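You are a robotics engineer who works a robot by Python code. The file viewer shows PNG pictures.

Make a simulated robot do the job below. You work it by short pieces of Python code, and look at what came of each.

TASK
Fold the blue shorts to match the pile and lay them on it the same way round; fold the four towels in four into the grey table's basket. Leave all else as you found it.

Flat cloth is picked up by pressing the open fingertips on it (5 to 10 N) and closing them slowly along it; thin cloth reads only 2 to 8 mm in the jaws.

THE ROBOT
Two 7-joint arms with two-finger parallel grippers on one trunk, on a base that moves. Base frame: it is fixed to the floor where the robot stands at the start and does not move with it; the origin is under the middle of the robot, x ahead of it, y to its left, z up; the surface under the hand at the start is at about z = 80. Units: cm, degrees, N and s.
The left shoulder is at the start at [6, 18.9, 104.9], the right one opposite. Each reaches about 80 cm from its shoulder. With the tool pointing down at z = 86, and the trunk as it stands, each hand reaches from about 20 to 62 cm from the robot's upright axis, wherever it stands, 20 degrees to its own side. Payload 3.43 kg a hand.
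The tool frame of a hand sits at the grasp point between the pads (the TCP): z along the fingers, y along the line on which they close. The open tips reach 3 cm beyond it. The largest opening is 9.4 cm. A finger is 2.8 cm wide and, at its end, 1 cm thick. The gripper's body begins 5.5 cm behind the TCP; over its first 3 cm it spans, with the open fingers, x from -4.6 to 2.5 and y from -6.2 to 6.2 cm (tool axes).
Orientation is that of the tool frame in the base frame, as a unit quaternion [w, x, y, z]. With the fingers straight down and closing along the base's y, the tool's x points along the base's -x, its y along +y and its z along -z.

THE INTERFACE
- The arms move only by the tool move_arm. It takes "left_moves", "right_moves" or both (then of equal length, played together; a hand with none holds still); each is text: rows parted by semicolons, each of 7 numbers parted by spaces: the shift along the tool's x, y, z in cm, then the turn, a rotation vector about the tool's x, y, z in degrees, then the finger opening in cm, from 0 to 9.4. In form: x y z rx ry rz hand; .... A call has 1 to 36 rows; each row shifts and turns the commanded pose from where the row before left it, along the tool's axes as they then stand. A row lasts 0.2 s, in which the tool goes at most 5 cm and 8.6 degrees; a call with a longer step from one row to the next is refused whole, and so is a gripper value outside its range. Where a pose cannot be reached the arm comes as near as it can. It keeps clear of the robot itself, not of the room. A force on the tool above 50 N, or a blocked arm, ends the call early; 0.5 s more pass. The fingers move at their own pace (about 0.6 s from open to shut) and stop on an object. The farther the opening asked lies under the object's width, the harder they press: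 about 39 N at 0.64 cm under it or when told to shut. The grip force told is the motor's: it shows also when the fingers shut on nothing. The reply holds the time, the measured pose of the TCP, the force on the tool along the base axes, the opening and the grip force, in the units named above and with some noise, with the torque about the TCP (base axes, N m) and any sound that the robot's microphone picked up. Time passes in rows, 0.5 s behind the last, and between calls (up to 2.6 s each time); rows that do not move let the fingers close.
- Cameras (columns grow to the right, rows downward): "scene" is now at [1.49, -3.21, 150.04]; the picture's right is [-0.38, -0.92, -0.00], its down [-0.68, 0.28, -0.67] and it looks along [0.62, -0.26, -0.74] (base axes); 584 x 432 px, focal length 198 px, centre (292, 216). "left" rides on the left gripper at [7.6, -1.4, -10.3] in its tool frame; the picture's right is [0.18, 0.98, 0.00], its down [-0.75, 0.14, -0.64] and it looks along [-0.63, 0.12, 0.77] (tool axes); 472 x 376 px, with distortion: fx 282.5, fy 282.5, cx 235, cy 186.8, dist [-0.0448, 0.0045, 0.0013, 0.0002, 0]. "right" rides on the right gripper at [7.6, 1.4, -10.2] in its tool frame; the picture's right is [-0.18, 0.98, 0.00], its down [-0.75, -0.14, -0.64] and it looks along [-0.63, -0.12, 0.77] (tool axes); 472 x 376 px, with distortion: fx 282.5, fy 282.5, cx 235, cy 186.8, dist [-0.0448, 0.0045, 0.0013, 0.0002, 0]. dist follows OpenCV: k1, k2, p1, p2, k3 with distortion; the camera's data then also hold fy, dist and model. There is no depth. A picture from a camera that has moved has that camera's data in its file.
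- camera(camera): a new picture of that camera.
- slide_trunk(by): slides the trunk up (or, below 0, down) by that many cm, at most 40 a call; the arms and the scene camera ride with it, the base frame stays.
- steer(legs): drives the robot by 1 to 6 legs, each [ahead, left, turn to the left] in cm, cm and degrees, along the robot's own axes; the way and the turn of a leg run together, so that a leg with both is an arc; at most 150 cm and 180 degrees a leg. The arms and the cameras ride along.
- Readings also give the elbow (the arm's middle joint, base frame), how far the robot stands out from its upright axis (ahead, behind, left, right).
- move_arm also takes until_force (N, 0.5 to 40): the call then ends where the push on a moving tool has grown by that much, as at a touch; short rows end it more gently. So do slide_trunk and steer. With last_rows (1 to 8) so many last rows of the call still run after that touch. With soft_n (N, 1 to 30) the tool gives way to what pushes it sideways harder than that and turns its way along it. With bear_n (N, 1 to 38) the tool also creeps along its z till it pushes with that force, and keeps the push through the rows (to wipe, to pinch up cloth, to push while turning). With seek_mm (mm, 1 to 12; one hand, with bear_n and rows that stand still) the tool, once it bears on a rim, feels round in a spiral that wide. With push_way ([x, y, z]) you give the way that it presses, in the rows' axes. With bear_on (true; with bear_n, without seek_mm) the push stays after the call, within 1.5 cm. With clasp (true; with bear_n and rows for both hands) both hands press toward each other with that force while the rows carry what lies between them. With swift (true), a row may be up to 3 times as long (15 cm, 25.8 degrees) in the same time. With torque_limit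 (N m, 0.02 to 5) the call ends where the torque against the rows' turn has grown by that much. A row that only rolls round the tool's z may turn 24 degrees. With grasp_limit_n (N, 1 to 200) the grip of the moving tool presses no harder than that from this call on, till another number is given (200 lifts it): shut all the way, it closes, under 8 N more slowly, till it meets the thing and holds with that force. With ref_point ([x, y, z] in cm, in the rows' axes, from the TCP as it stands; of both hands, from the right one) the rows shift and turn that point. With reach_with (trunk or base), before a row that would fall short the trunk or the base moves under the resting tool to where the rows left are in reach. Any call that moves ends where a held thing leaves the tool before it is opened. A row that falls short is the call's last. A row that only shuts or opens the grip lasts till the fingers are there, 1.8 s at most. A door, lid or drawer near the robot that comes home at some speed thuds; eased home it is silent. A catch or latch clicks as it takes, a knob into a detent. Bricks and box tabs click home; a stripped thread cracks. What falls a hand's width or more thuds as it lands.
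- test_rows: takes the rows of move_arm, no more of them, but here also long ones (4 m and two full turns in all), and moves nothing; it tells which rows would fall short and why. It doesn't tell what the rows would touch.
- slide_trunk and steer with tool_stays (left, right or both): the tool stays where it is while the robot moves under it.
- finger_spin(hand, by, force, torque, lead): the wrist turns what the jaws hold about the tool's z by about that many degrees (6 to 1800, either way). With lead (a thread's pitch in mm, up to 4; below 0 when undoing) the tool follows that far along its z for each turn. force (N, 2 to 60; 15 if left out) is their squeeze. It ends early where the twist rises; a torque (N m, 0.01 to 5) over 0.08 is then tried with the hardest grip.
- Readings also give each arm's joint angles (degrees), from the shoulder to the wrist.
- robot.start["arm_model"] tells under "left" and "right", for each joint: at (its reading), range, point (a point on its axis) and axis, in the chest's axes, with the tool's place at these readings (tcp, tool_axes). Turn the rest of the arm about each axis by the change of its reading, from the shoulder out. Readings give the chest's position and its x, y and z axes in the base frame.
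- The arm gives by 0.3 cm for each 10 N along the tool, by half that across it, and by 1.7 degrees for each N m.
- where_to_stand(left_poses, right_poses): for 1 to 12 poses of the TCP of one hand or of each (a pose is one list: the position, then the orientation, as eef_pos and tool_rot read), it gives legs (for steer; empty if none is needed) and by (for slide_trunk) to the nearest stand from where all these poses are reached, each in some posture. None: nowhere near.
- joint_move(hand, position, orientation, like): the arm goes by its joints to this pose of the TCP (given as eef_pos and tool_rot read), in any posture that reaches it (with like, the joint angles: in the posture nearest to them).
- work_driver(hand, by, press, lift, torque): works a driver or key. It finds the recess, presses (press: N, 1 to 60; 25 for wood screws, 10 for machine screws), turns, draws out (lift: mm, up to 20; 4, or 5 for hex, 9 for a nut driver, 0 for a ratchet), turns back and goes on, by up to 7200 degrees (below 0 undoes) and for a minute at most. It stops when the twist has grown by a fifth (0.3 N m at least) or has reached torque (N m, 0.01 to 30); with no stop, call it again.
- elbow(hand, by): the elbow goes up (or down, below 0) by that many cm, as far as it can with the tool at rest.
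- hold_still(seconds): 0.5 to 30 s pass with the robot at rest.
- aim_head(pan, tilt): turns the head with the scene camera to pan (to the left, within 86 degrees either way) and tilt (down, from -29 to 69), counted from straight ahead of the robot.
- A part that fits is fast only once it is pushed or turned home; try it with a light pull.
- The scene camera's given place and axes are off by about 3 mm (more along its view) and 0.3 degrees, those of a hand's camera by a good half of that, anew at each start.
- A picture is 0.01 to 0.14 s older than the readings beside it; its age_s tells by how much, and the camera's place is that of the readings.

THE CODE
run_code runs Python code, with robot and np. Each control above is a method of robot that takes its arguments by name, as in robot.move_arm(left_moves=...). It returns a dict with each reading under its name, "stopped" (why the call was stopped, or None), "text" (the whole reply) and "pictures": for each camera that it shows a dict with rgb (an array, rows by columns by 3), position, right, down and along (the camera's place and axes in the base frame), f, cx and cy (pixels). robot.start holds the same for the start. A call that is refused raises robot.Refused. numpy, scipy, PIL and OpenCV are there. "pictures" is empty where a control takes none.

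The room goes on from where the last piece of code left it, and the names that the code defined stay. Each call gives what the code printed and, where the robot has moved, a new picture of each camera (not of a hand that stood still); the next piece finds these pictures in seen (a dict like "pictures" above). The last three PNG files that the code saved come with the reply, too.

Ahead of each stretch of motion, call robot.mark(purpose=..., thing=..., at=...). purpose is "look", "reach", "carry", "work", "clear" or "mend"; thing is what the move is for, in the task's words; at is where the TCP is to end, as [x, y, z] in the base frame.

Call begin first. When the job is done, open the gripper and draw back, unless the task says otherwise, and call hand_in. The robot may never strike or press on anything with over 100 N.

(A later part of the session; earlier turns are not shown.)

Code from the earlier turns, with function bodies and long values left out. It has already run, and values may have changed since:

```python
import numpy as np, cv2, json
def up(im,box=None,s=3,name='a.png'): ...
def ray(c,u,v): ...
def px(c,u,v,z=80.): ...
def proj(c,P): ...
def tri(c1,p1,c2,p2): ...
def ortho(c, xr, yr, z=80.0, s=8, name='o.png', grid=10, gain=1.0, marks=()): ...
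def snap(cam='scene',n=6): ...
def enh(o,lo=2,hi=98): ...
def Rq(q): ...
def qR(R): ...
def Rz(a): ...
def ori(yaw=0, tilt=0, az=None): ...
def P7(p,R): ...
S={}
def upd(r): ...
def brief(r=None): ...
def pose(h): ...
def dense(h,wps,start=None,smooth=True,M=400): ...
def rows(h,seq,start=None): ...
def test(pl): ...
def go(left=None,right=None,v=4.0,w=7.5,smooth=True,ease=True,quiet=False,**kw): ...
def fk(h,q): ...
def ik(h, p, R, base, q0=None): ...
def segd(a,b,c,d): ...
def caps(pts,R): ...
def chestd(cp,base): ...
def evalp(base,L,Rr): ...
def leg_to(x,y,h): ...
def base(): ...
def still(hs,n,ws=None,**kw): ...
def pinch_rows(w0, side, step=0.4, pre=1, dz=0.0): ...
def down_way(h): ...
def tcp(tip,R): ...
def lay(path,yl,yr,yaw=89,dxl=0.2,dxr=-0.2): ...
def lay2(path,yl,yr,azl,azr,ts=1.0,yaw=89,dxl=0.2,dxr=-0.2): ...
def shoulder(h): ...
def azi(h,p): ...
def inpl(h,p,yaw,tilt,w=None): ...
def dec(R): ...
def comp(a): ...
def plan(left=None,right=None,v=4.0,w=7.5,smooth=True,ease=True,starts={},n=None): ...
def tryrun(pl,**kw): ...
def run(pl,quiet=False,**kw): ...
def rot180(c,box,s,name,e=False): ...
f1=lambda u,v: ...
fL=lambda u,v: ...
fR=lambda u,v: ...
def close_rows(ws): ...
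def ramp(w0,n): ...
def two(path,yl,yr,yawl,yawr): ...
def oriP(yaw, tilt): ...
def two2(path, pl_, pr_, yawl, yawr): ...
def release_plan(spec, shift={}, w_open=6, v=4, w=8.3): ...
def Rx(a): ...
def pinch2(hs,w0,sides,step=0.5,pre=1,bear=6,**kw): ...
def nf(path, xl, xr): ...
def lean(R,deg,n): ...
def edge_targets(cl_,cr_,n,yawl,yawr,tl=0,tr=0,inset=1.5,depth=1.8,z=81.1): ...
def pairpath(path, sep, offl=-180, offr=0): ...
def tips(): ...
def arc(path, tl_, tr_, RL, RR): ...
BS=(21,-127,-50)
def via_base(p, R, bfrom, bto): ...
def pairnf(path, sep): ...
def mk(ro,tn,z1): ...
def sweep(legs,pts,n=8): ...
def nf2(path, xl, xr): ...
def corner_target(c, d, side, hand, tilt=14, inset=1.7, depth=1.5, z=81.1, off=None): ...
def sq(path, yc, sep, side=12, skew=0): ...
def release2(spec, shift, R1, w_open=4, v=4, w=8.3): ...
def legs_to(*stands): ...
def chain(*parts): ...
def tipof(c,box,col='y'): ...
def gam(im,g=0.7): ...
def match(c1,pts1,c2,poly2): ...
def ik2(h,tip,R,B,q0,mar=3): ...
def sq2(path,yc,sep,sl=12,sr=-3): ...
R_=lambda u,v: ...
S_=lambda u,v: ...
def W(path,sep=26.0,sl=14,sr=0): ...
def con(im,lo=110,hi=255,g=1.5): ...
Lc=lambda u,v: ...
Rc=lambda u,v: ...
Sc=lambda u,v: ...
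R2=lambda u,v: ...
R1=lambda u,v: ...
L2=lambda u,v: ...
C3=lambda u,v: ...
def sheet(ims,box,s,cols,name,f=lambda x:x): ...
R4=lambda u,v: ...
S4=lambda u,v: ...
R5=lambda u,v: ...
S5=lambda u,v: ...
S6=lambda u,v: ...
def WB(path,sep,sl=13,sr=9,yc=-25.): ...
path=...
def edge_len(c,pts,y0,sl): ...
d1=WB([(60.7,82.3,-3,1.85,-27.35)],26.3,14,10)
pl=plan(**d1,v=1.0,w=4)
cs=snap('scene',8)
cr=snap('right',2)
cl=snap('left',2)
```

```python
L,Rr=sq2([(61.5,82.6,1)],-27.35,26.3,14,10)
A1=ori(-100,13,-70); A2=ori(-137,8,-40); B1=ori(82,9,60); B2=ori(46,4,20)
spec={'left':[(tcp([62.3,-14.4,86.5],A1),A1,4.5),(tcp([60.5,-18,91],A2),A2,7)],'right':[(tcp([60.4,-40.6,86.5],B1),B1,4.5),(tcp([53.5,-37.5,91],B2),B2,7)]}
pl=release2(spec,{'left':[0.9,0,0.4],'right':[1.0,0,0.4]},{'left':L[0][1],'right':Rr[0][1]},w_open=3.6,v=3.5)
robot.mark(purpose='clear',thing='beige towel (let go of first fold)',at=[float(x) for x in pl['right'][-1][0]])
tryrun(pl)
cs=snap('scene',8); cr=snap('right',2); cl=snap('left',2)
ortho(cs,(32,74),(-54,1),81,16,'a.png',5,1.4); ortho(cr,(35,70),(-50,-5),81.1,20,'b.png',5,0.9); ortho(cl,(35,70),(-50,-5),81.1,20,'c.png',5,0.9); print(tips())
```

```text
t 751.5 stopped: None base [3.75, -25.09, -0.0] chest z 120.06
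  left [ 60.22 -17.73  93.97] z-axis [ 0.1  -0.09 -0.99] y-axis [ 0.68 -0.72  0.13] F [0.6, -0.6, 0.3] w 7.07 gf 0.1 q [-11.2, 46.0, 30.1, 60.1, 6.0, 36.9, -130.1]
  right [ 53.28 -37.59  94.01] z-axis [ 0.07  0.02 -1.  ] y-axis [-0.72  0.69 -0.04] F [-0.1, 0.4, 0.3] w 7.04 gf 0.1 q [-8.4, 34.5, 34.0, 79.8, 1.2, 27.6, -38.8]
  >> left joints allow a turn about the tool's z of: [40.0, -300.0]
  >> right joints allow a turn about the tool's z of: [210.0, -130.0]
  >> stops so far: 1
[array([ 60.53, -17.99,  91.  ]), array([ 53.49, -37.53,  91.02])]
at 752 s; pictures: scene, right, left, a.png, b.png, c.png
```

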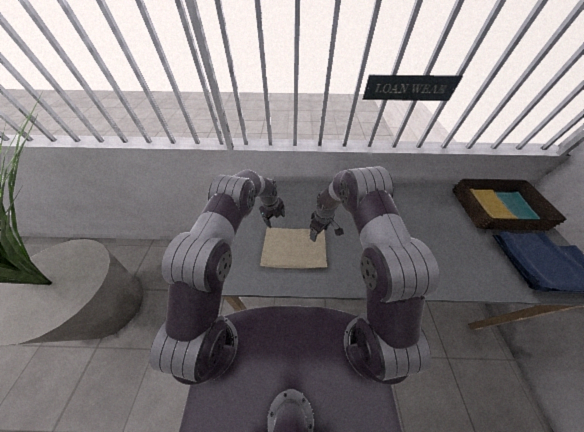

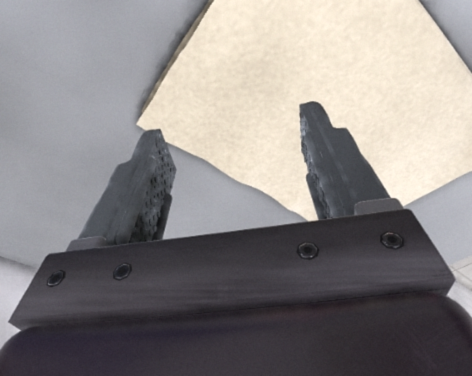

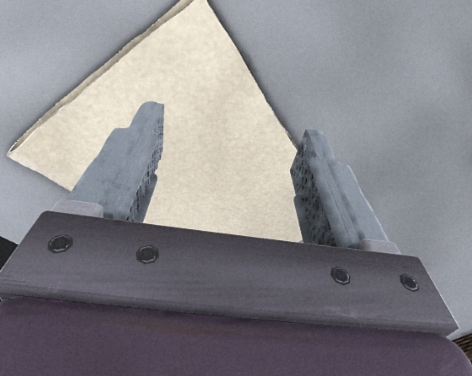

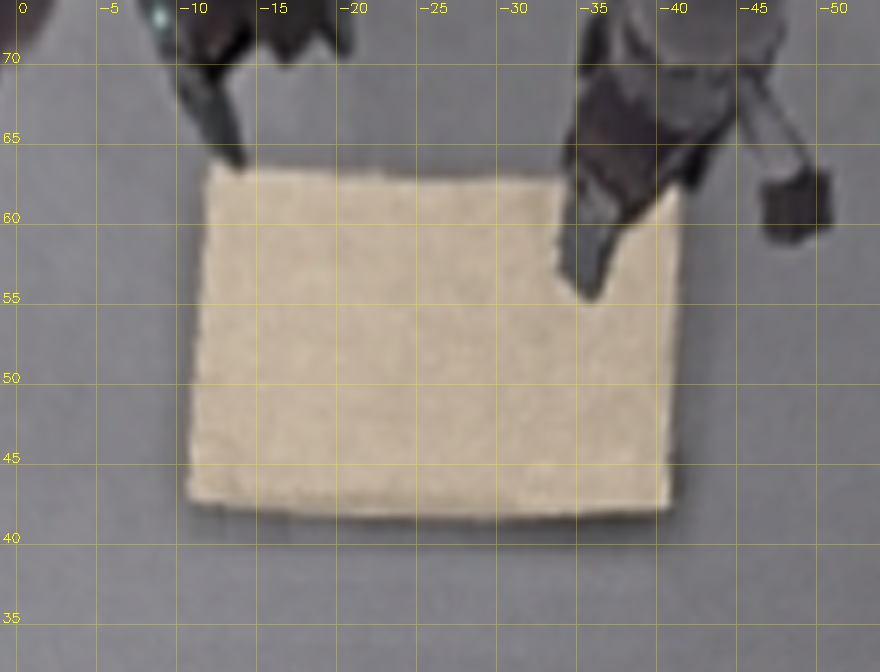

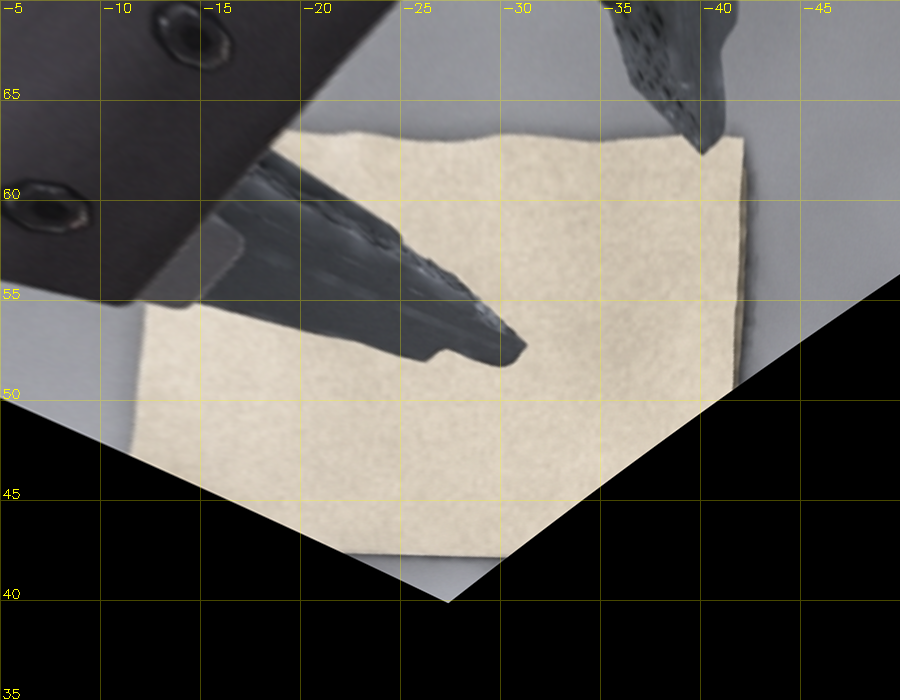

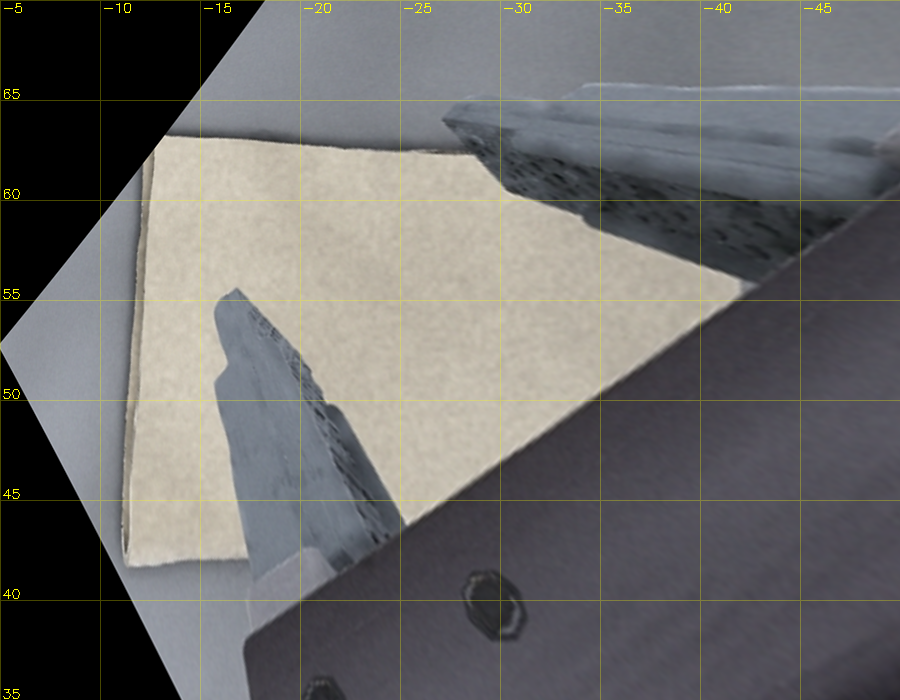

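```python
dd=-3.2
L,Rr=pairnf([(52.3,-25.95,85.5,dd,-3,13),(52.3,-25.95,81.95,dd,-3,15)],14.8)
A3=ori(-170,2,-150); B3=ori(13,2,0)
Lw=[(tcp([60.2,-23.8,89.5],A3),A3,8)]+[(p,R,8) for p,R in L]
Rw=[(tcp([45.2,-31,89.5],B3),B3,8)]+[(p,R,8) for p,R in Rr]
pl=plan(left=Lw,right=Rw,v=3.2,w=7.5)
robot.mark(purpose='reach',thing='beige towel (middle line)',at=[float(x) for x in pl['right'][-1][0]])
tryrun(pl); print(tips())
cr=snap('right',2); cl=snap('left',2)
ortho(cr,(35,70),(-50,-5),81.1,20,'b.png',5,0.9); ortho(cl,(35,70),(-50,-5),81.1,20,'c.png',5,0.9)
```

```text
t 754.0 stopped: None base [3.75, -25.09, -0.0] chest z 119.69
  left [ 59.81 -26.4   84.94] z-axis [-0.05 -0.   -1.  ] y-axis [-0.06 -1.    0.  ] F [0.8, 0.1, 0.3] w 7.97 gf 0.0 q [-21.4, 77.7, 10.8, 40.9, 1.4, 53.3, -162.8]
  right [ 44.13 -25.4   84.91] z-axis [ 0.26 -0.01 -0.97] y-axis [0.06 1.   0.  ] F [0.3, 0.6, 0.1] w 7.94 gf 0.0 q [-33.5, 29.4, 61.6, 72.7, -64.7, 9.8, 100.2]
  >> left joints allow a turn about the tool's z of: [10.0, -330.0]
  >> right joints allow a turn about the tool's z of: [110.0, -150.0]
  >> stops so far: 1
[array([ 59.65, -26.4 ,  81.94]), array([ 44.9 , -25.44,  82.01])]
at 754 s; pictures: scene, right, left, b.png, c.png
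```

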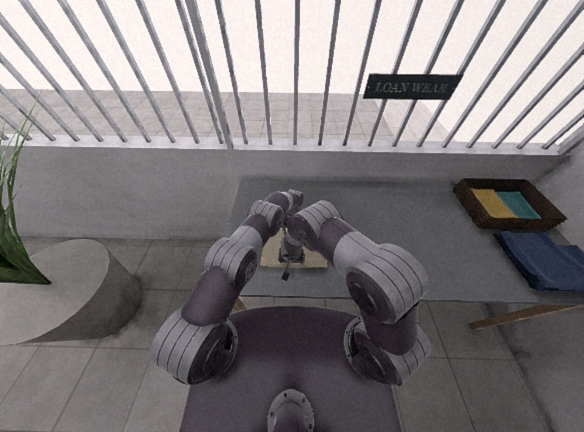

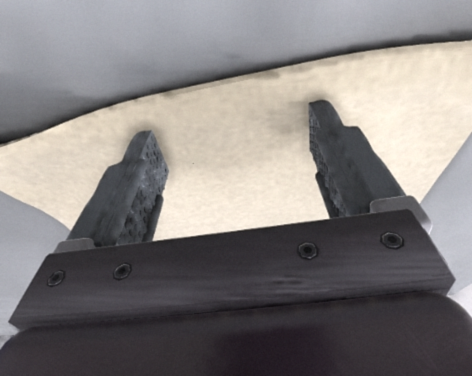

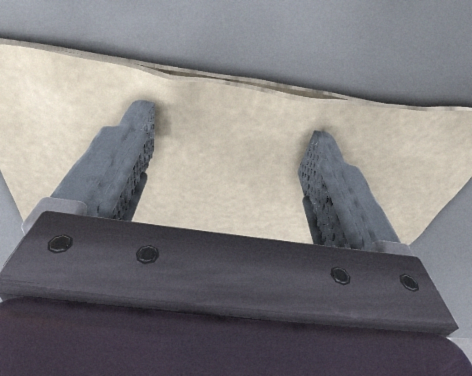

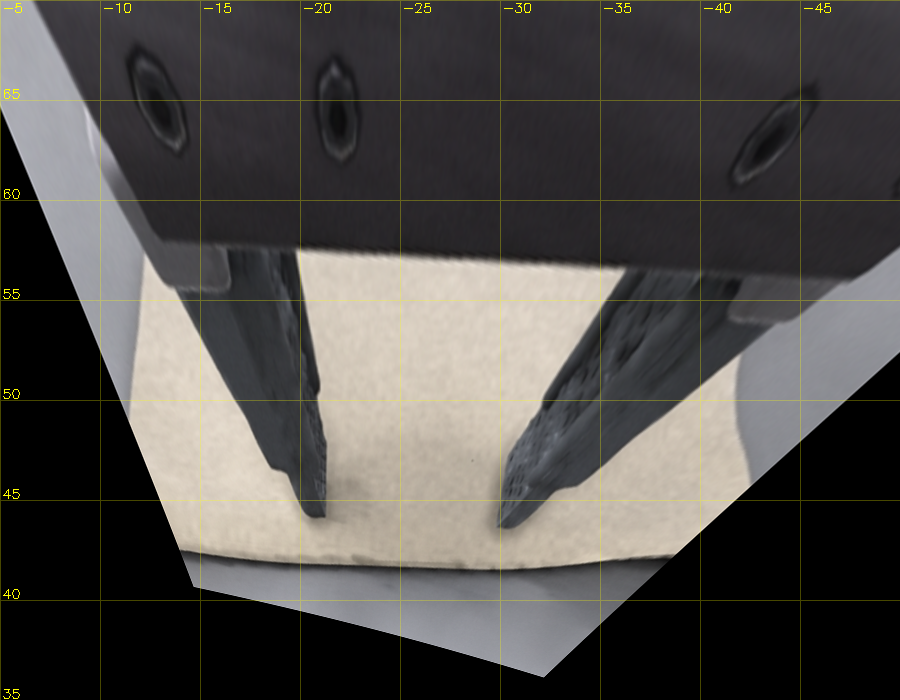

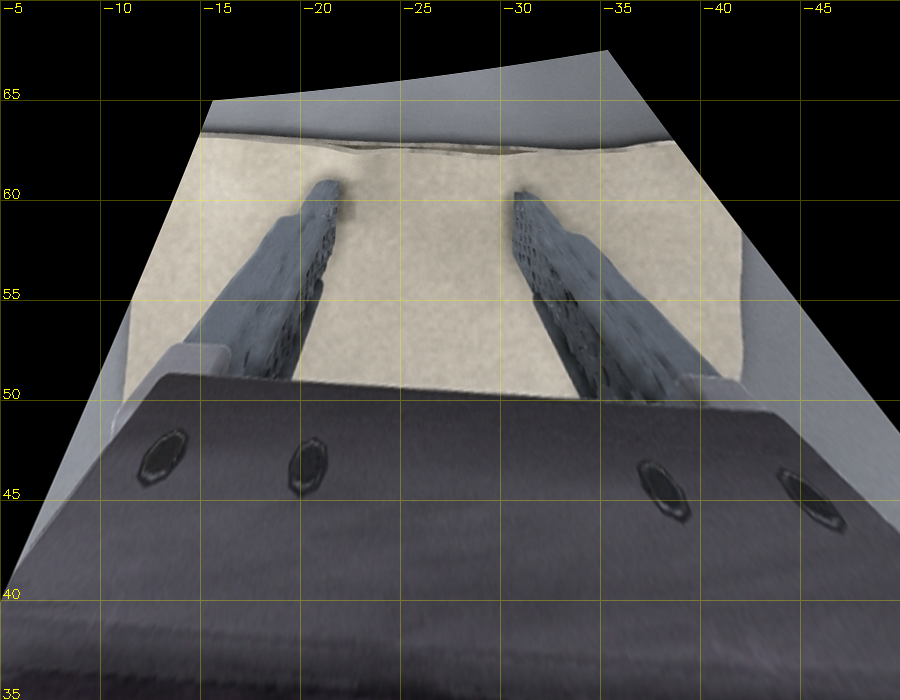

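```python
robot.mark(purpose='work',thing='beige towel (pinch middle line)',at=[44.2,-25.4,84.1])
pinch2(['left','right'],8,[0,0],pre=6,bear=7); print(tips())
cr=snap('right',2); cl=snap('left',2)
up(gam(cr['rgb'],1.3),None,2,'b.png'); up(gam(cl['rgb'],1.3),None,2,'c.png')
```

```text
t 759.2 stopped: None base [3.75, -25.09, -0.0] chest z 119.68
  left [ 59.78 -26.44  84.13] z-axis [-0.05 -0.   -1.  ] y-axis [-0.06 -1.    0.01] F [-1.3, -1.3, 7.3] w 1.05 gf 37.1 q [-21.3, 79.9, 10.1, 39.2, 1.7, 53.5, -163.2]
  right [ 44.5  -25.45  84.06] z-axis [ 0.26 -0.01 -0.97] y-axis [0.06 1.   0.  ] F [0.3, -0.3, 7.1] w 0.9 gf 38.5 q [-33.1, 31.5, 61.8, 70.2, -64.6, 9.7, 99.7]
  >> left joints allow a turn about the tool's z of: [10.0, -330.0]
  >> right joints allow a turn about the tool's z of: [110.0, -90.0]
  >> stops so far: 1
[array([ 59.62, -26.45,  81.13]), array([ 45.28, -25.49,  81.16])]
at 759 s; pictures: scene, right, left, b.png, c.png
```

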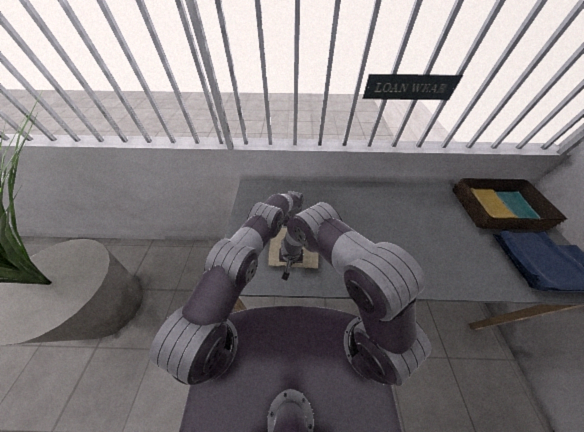

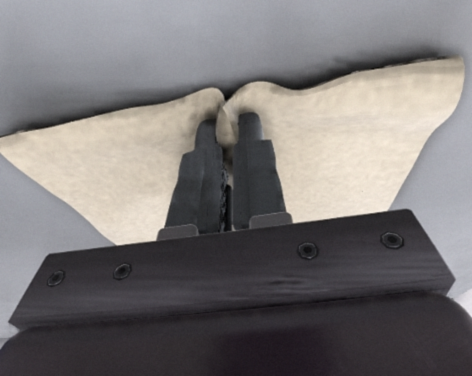

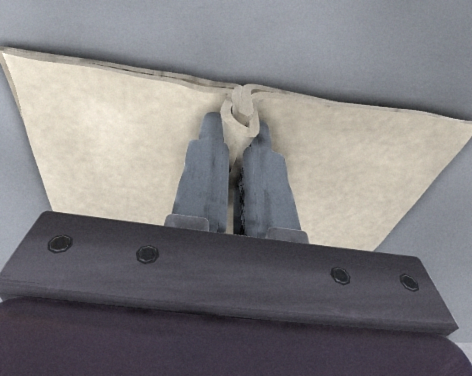

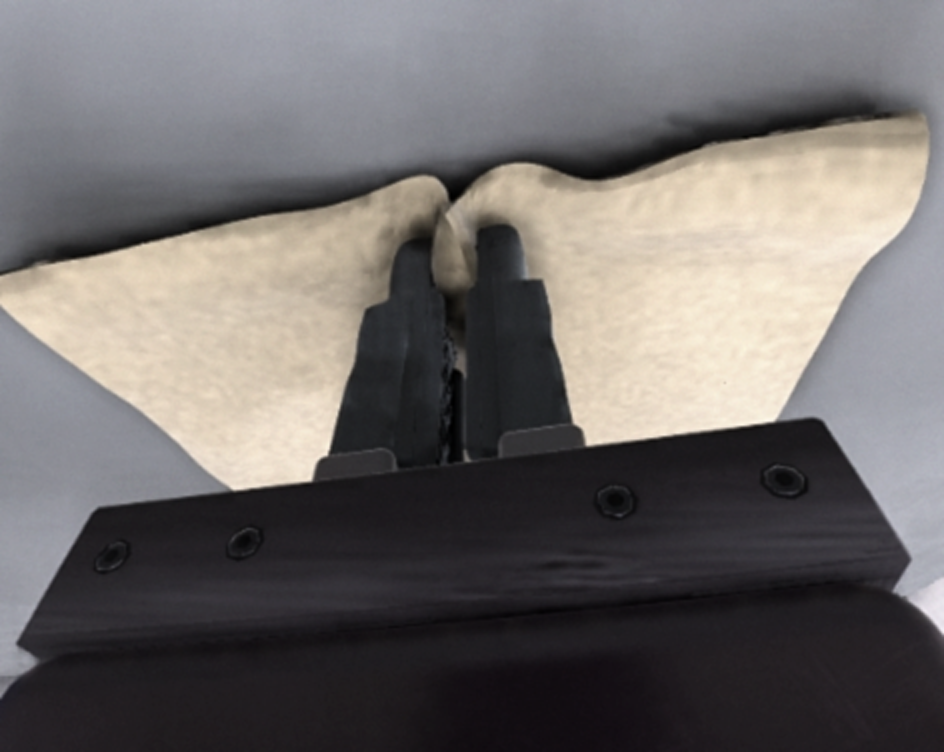

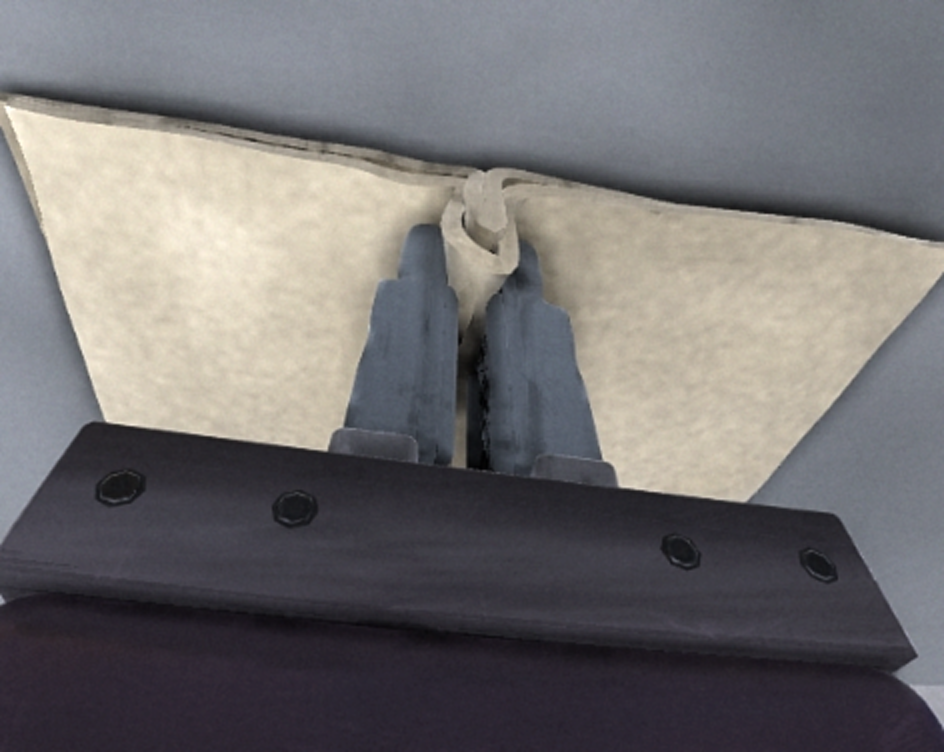

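```python
b=base(); sep=14.6
Ls,Rs=nf2([(-131.5,106,8,21,0,0,0)],84.0,84.0-sep)
bb=(3.75,-25.09,0.0)
pl_,Rl_=via_base(*Ls[0],BS,bb); pr_,Rr_=via_base(*Rs[0],BS,bb); print(pl_,dec(Rl_),pr_,dec(Rr_))
L,Rr=pairnf([(52.4,-25.95,87,-3,0,16),(52.4,-25,97,0,5,19),(52.6,-14,104,18,7,21),(49,2,106,37,8,21)],sep)
L.append((pl_,Rl_)); Rr.append((pr_,Rr_))
pl=plan(left=[(p,R,0) for p,R in L],right=[(p,R,0) for p,R in Rr],v=3.2,w=6)
print(len(pl['left']),test(pl))
for h in pl:
    q=np.array(S[h+'_joint angles'])
    for p,R,w in pl[h][1::3]+pl[h][-1:]:
        q,e,_=ik(h,p,R,base(),q); print(h,np.round(q),round(e,2))
```

```text
[ 47.42  19.96 108.97] [-130.      5.14    6.13] [ 37.62   8.27 108.8 ] [50.   13.5  16.09]
22 every row is in reach
left [ -22.   69.   14.   48.    0.   50. -162.] 0.0
left [ -22.   51.   16.   60.   -2.   48. -158.] 0.0
left [ -16.   39.   18.   69.   -3.   49. -154.] 0.0
left [  -6.   33.   18.   74.   -4.   48. -152.] 0.0
left [   5.   27.   20.   80.   -5.   47. -152.] 0.0
left [  16.   24.   21.   83.   -4.   45. -155.] 0.0
left [  28.   23.   21.   84.   -4.   44. -159.] 0.0
left [  34.   23.   21.   84.   -3.   44. -162.] 0.0
right [-33.  25.  56.  81. -61.  10.  96.] 0.0
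right [-34.  16.  42.  99. -51.  14.  84.] 0.0
right [-38.  15.  28. 104. -32.  18.  59.] 0.0
right [-43.  18.  22.  99. -22.  22.  43.] 0.0
right [-49.  24.  18.  91. -15.  27.  32.] 0.0
right [-55.  32.  14.  81. -11.  33.  25.] 0.0
right [-61.  42.   9.  70.  -8.  39.  20.] 0.0
right [-64.  47.   7.  63.  -7.  43.  18.] 0.0
at 759 s; pictures: scene
```

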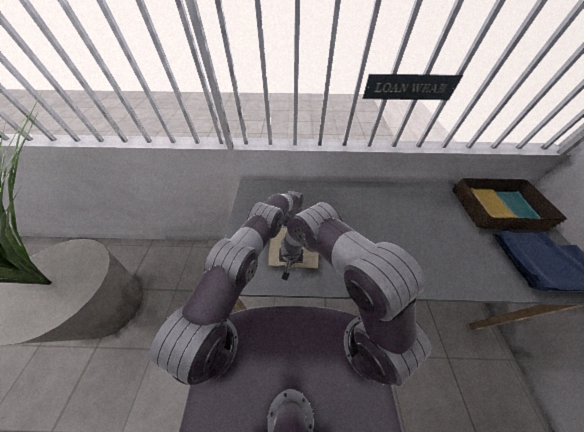

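```python
L,Rr=pairnf([(52.4,-25.95,87,-3,0,16),(52.8,-26.5,97,-1,5,19),(54.4,-29,106,0,10,21)],sep)
pl=plan(left=[(p,R,0) for p,R in L],right=[(p,R,0) for p,R in Rr],v=3.0,w=6)
for h in pl:
    q=np.array(S[h+'_joint angles'])
    for p,R,w in pl[h][1::3]+pl[h][-1:]:
        q,e,_=ik(h,p,R,base(),q)
    print(h,np.round(q),round(e,2))
robot.mark(purpose='carry',thing='beige towel (second fold, lift)',at=[float(x) for x in pl['right'][-1][0]])
tryrun(pl); print(tips())
cs=snap('scene',4); cr=snap('right',2); cl=snap('left',2)
up(gam(cr['rgb'],1.2),None,2,'b.png'); up(gam(cl['rgb'],1.2),None,2,'c.png')
```

```text
left [ -25.   56.  -12.   71.   -5.   55. -152.] 0.24
right [-28.   8.  24. 111. -27.  21.  52.] 0.0
t 762.5 stopped: None base [3.75, -25.09, -0.0] chest z 120.07
  left [ 60.97 -28.96 108.52] z-axis [ 0.18  0.01 -0.98] y-axis [-0.   -1.   -0.01] F [-0.4, -0.7, 0.5] w 1.02 gf 36.5 q [-25.6, 48.8, 3.1, 64.2, -5.7, 54.9, -151.6]
  right [ 46.04 -29.01 108.55] z-axis [ 0.35  0.   -0.94] y-axis [0. 1. 0.] F [1.5, 0.8, -0.6] w 0.9 gf 38.8 q [-27.8, 7.4, 24.9, 110.9, -27.9, 20.3, 52.9]
  >> left joints allow a turn about the tool's z of: [0.0, 0.0]
  >> right joints allow a turn about the tool's z of: [120.0, -230.0]
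  >> stops so far: 1
[array([ 61.5 , -28.94, 105.57]), array([ 47.1 , -29.  , 105.74])]
at 763 s; pictures: scene, right, left, b.png, c.png
```

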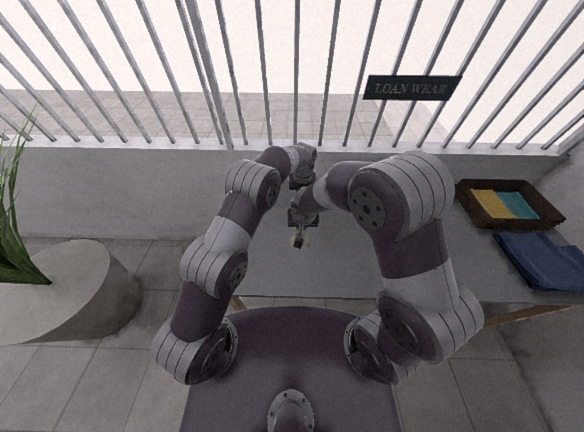

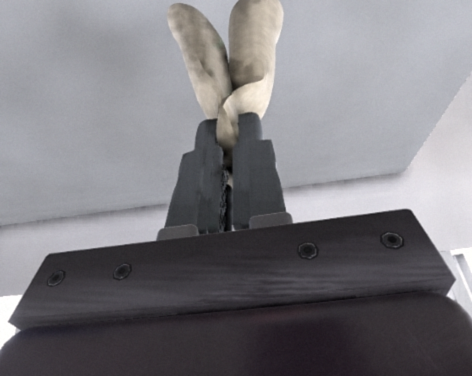

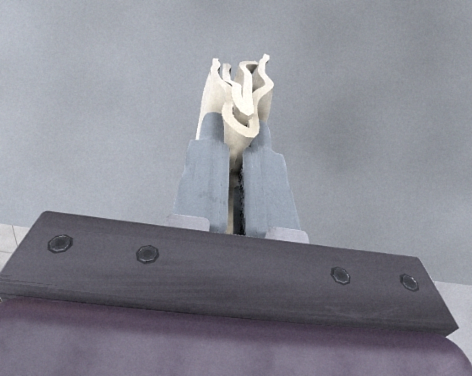

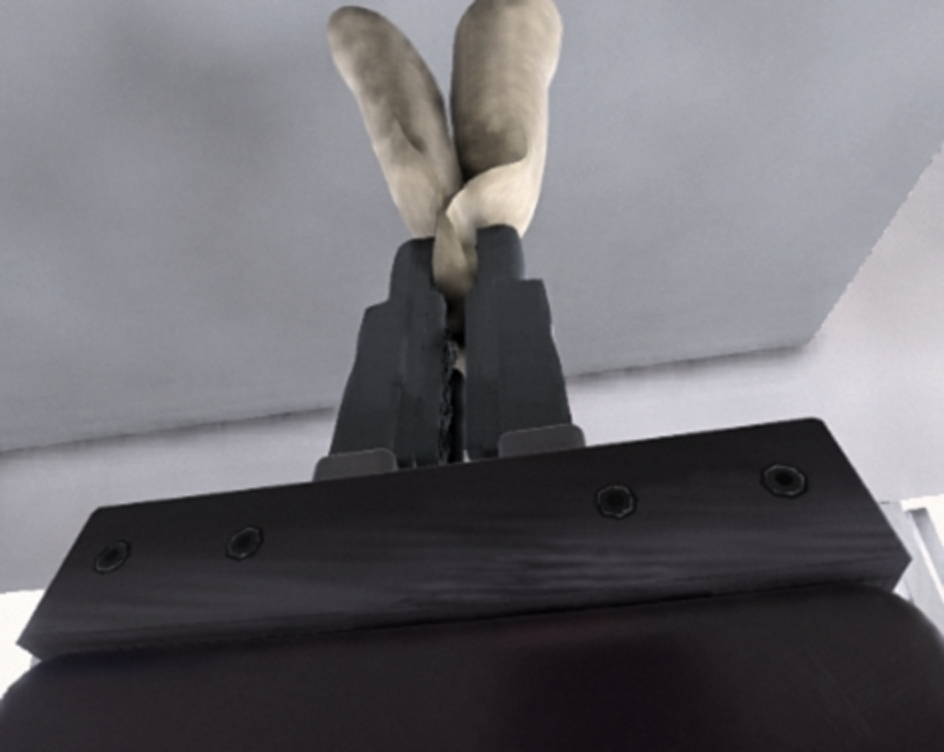

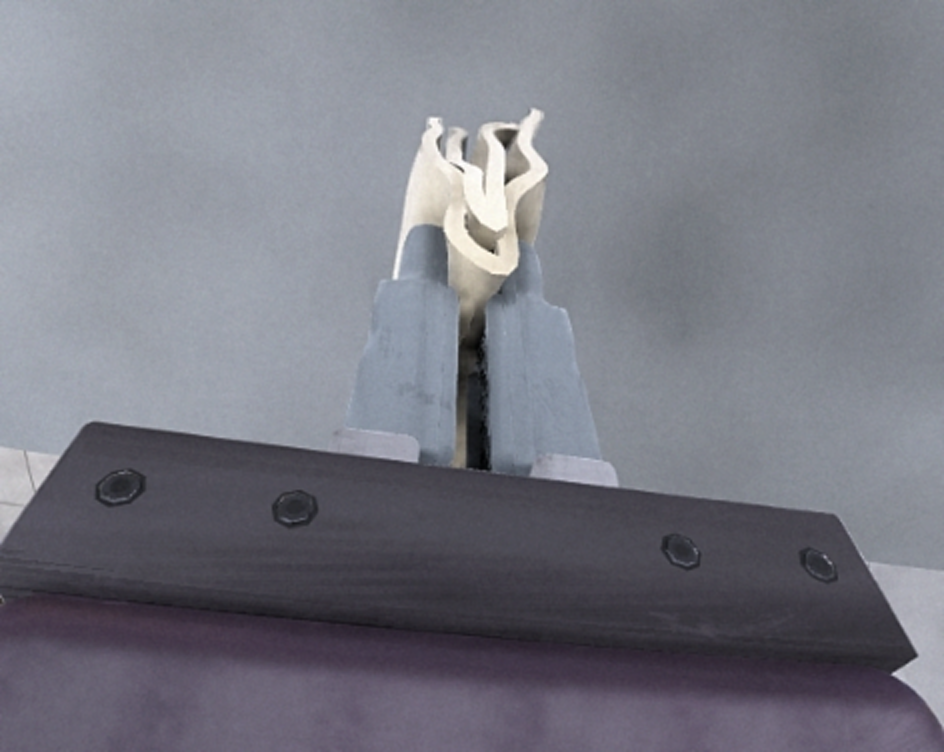

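```python
lg=legs_to((25.8,-125.6,0)); print(lg)
robot.mark(purpose='carry',thing='beige towel (to the basket)',at=[68.2,-129.5,108.5])
upd(robot.steer(legs=[[float(x) for x in l] for l in lg])); brief(); print(tips())
cr=snap('right',2); cl=snap('left',2)
ortho(cl,(60,95),(-162,-115),84.5,18,'a.png',5,1.1); up(gam(cr['rgb'],1.0),None,2,'b.png')
```

```text
[[22.05, -100.51, 0.0]]
t 768.6 stopped: None base [25.85, -125.7, -0.6] chest z 120.07
  left [  82.81 -129.95  108.52] z-axis [ 0.17  0.   -0.98] y-axis [-0. -1. -0.] F [0.0, -0.2, 0.3] w 1.02 gf 36.7 q [-25.5, 49.0, 3.0, 64.0, -5.6, 55.2, -151.3]
  right [  67.87 -129.87  108.51] z-axis [ 0.35  0.   -0.94] y-axis [0.01 1.   0.01] F [1.5, 0.7, -0.6] w 0.9 gf 39.1 q [-27.8, 7.4, 24.9, 110.9, -27.9, 20.2, 52.8]
  >> stops so far: 1
[array([  83.33, -129.94,  105.57]), array([  68.93, -129.86,  105.7 ])]
at 769 s; pictures: scene, right, left, a.png, b.png
```

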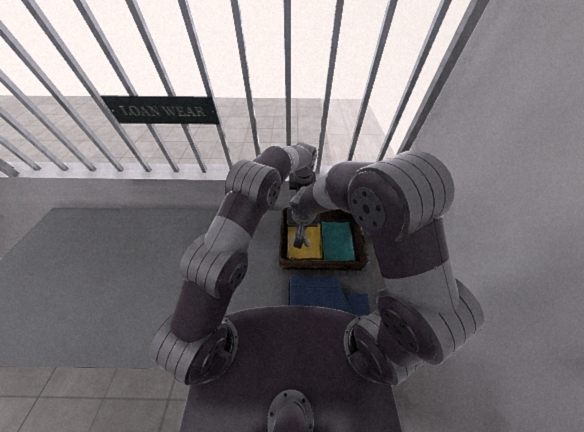

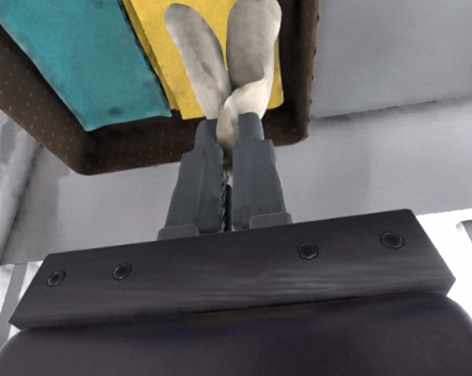

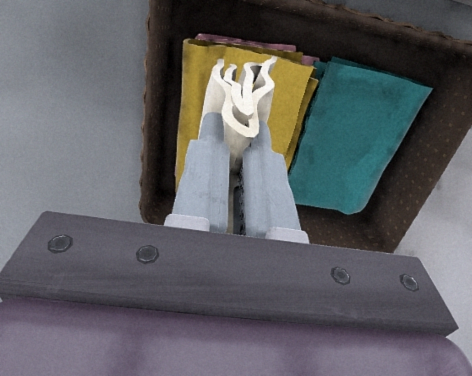

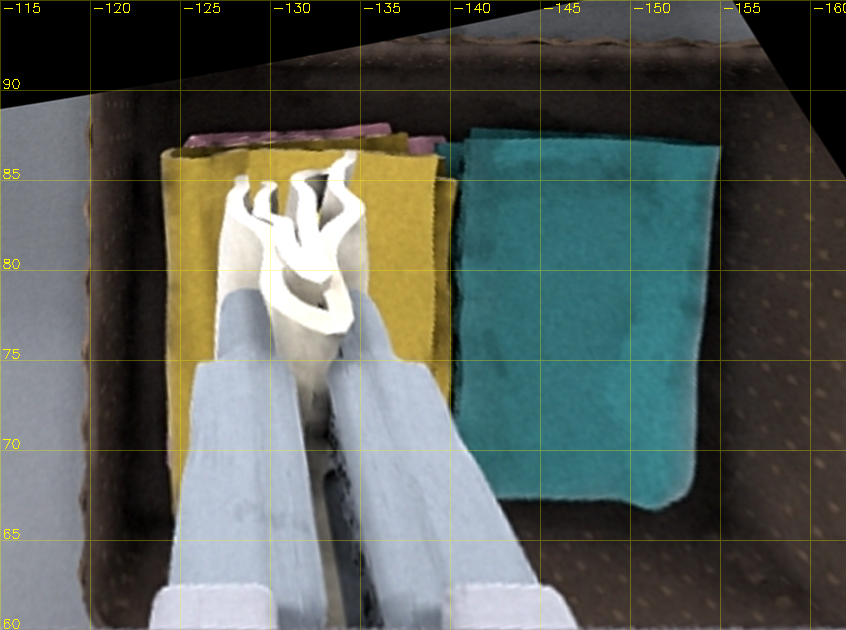

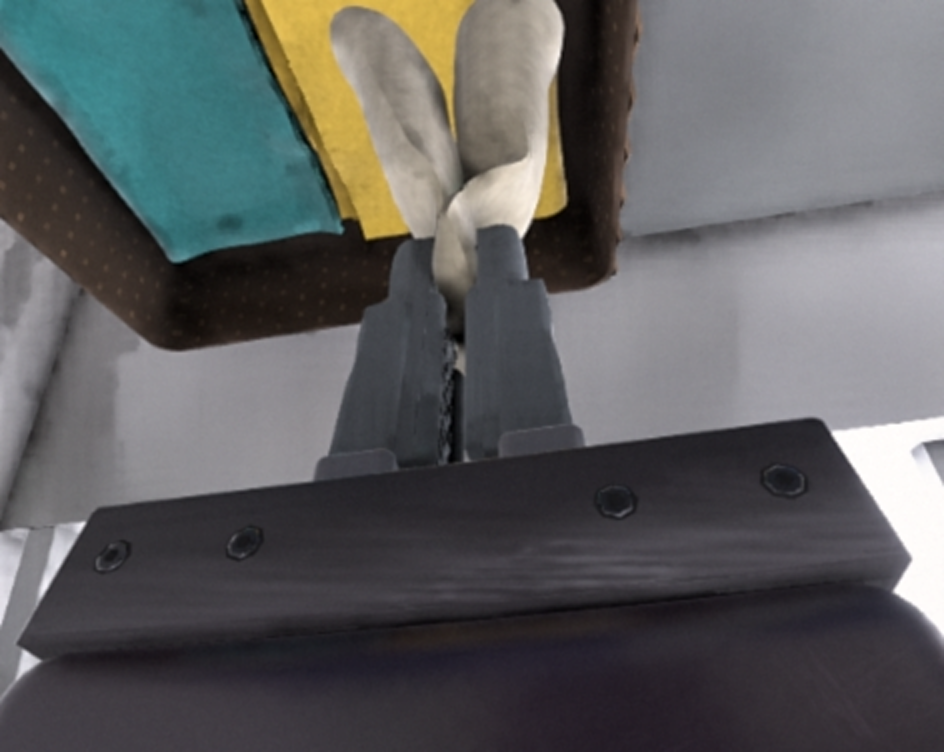

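```python
b=base(); x0,y0,h0=S['robot x, y, heading']; ql=np.array(S['left_joint angles']); qr=np.array(S['right_joint angles'])
for f in (0.25,0.5,0.75,1):
    B_=[x0+f*(21.3-x0),y0+f*(-127-y0),h0+f*(-50-h0),b[3]]
    ql,el,_=ik('left',*pose('left'),B_,ql); qr,er,_=ik('right',*pose('right'),B_,qr); print(f,np.round(ql),round(el,2),np.round(qr),round(er,2),evalp(B_,pose('left'),pose('right'))[2:])
lg=legs_to((21.3,-127,-50)); print(lg)
robot.mark(purpose='carry',thing='beige towel (turn base at the basket)',at=[float(x) for x in pose('right')[0]])
upd(robot.steer(legs=[[float(x) for x in l] for l in lg],tool_stays='both')); brief(); print(tips())
cr=snap('right',2); cl=snap('left',2)
ortho(cl,(60,95),(-162,-115),84.5,18,'a.png',5,1.1); up(gam(cr['rgb'],1.0),None,2,'b.png')
```

```text
0.25 [ -13.   41.    7.   74.   -6.   49. -151.] 0.0 [-37.  18.  21. 101. -21.  24.  43.] 0.0 (np.float64(0.2), np.float64(16.0))
0.5 [   2.   34.   10.   83.   -6.   44. -153.] 0.0 [-47.  27.  16.  90. -15.  29.  35.] 0.0 (np.float64(0.8), np.float64(15.4))
0.75 [  18.   29.   12.   91.   -6.   40. -156.] 0.0 [-56.  37.  12.  78. -11.  35.  27.] 0.0 (np.float64(1.2), np.float64(13.2))
1 [  35.   25.   13.   96.   -5.   37. -161.] 0.0 [-65.  47.   7.  65.  -8.  41.  21.] 0.0 (np.float64(0.1), np.float64(10.2))
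[[-3.67, -3.22, -49.4]]
t 775.7 stopped: stopped in leg 1: the robot was blocked (the scanner: something stands in the base's way); the commanded pose is now the measured one base [23.42, -127.06, -28.0] chest z 120.08
  left [  82.91 -129.09  108.52] z-axis [ 0.17  0.01 -0.99] y-axis [ 0.01 -1.   -0.01] F [-0.3, -1.0, 0.4] w 1.02 gf 36.7 q [7.1, 30.5, 12.0, 86.3, -5.8, 42.1, -154.5]
  right [  67.99 -129.21  108.46] z-axis [ 0.35  0.   -0.94] y-axis [-0.  1.  0.] F [1.7, 0.5, -0.1] w 0.9 gf 39.2 q [-51.0, 29.5, 15.4, 85.6, -15.1, 31.0, 34.5]
  >> stops so far: 2
  >> stopped in leg 1: the robot was blocked (the scanner: something stands in the base's way); the commanded pose is now the measured one
[array([  83.42, -129.07,  105.56]), array([  69.05, -129.2 ,  105.65])]
at 776 s; pictures: scene, right, left, a.png, b.png
```

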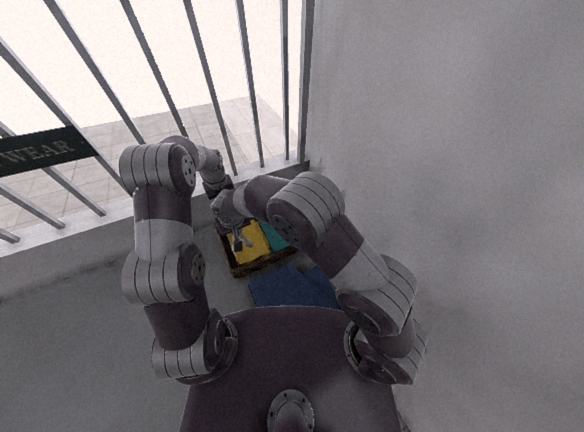

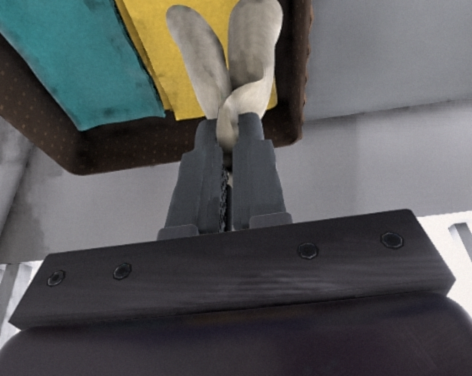

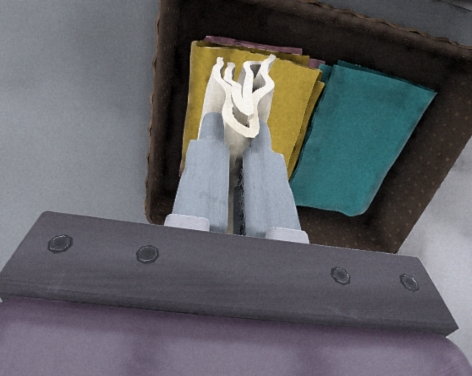

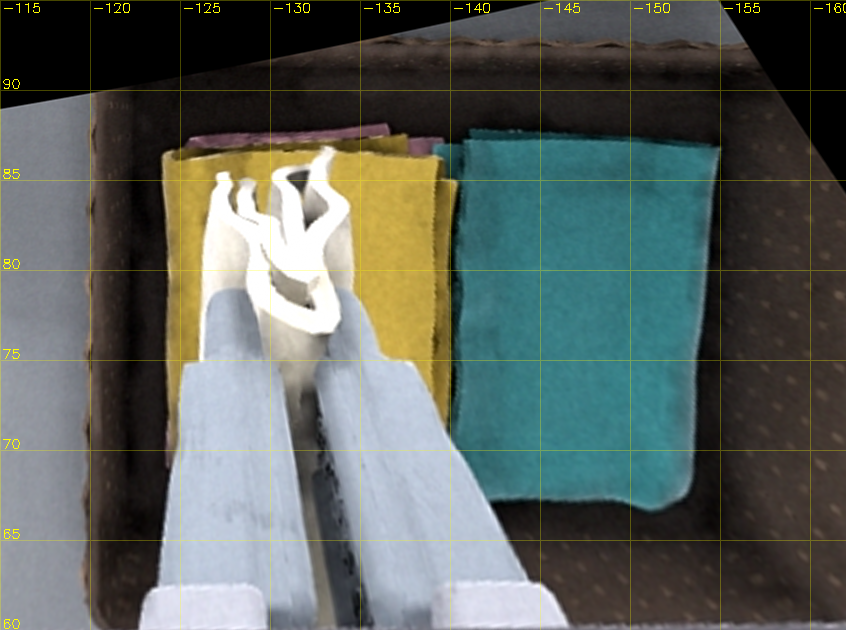

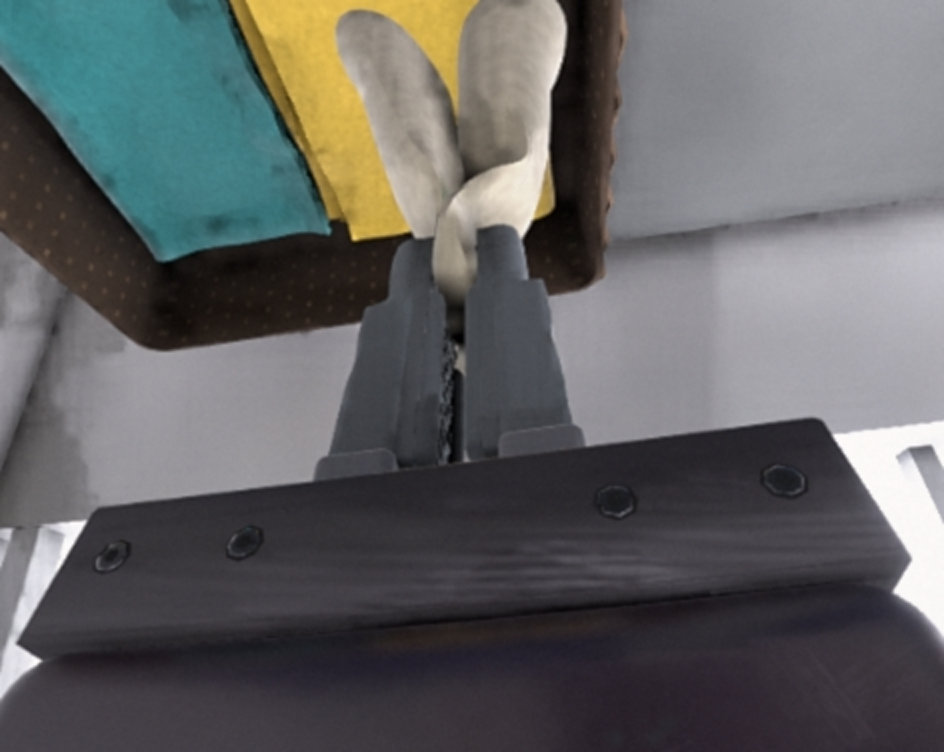

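```python
def bpath(lf):
    return [(-128.9,101.5,9,21,0,0,0),(-129.8,98.4,8,21,0,0,0),(-133.5,97.0,8,21,0,0,0),(-138,95.3,8,21,0,0,0),(-142.5,93.0,lf-1,21,0,0,0),(-147.5,89.4,lf,21,0,0,0),(-151.3,85.7,lf,21,0,0,0)]
for lf in (8,10,12):
    L,Rr=nf2(bpath(lf),84.0,84.0-14.5)
    pl=plan(left=[(p,R,0) for p,R in L],right=[(p,R,0) for p,R in Rr],v=2.6,w=6)
    print(lf,test(pl)[:260]); print(evalp(base(),L[-1],Rr[-1]),np.round(ik('left',*L[-1],base(),np.array(S['left_joint angles']))[0]),np.round(ik('right',*Rr[-1],base(),np.array(S['right_joint angles']))[0]))
```

```text
8 every row is in reach
(np.float64(0.1), np.float64(0.0), np.float64(3.7), np.float64(18.1)) [ -14.   92.  -11.   39.   -7.   55. -135.] [-21.  61.   2.  99. -48.  -3.  42.]
10 every row is in reach
(np.float64(0.0), np.float64(0.0), np.float64(3.3), np.float64(18.1)) [ -14.   85.   -2.   38.   -9.   52. -133.] [-21.  61.   2.  99. -48.  -3.  42.]
12 every row is in reach
(np.float64(0.0), np.float64(0.0), np.float64(3.1), np.float64(18.1)) [ -15.   83.   -0.   41.  -11.   48. -131.] [-21.  61.   2.  99. -48.  -3.  42.]
at 776 s; pictures: scene
```

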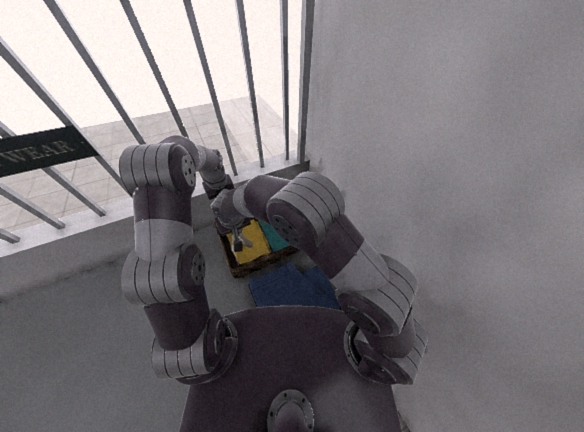

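```python
path=[(-128.9,101.5,9,21,0,0,0),(-129.6,98.5,8,20,0,0,0),(-133.5,97.0,8,20,0,0,0),(-138,95.3,8,19,0,0,0),(-142.5,93.0,9,19,0,0,0),(-147.5,89.4,10,18.5,0,0,0),(-151.3,85.7,10,18.5,0,0,0)]
L,Rr=nf2(path,84.0,84.0-14.5); print(evalp(base(),L[-1],Rr[-1]))
pl=plan(left=[(p,R,0) for p,R in L],right=[(p,R,0) for p,R in Rr],v=2.6,w=6)
robot.mark(purpose='carry',thing='beige towel (into the basket)',at=[float(x) for x in Rr[-1][0]])
tryrun(pl); print(tips())
cs=snap('scene',6); cr=snap('right',2); cl=snap('left',2)
ortho(cs,(55,98),(-165,-115),84.5,14,'a.png',5,1.6); up(cr['rgb'],None,2,'b.png'); up(cl['rgb'],None,2,'c.png')
```

```text
(np.float64(0.0), np.float64(0.0), np.float64(2.6), np.float64(19.3))
t 780.1 stopped: None base [23.42, -127.06, -28.0] chest z 120.05
  left [  83.4  -151.42   88.65] z-axis [ 0.17  0.   -0.98] y-axis [ 0. -1.  0.] F [-0.3, -0.9, 0.2] w 1.02 gf 36.4 q [-14.0, 83.0, 0.9, 37.8, -8.7, 51.1, -132.8]
  right [  68.57 -151.45   88.59] z-axis [ 0.32 -0.   -0.95] y-axis [-0.  1. -0.] F [1.1, 1.0, 0.5] w 0.9 gf 38.6 q [-21.7, 47.8, 27.8, 80.0, 18.0, 6.1, -24.1]
  >> left joints allow a turn about the tool's z of: [40.0, -300.0]
  >> right joints allow a turn about the tool's z of: [230.0, -160.0]
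  >> stops so far: 2
[array([  83.92, -151.42,   85.7 ]), array([  69.52, -151.45,   85.75])]
at 780 s; pictures: scene, right, left, a.png, b.png, c.png
```

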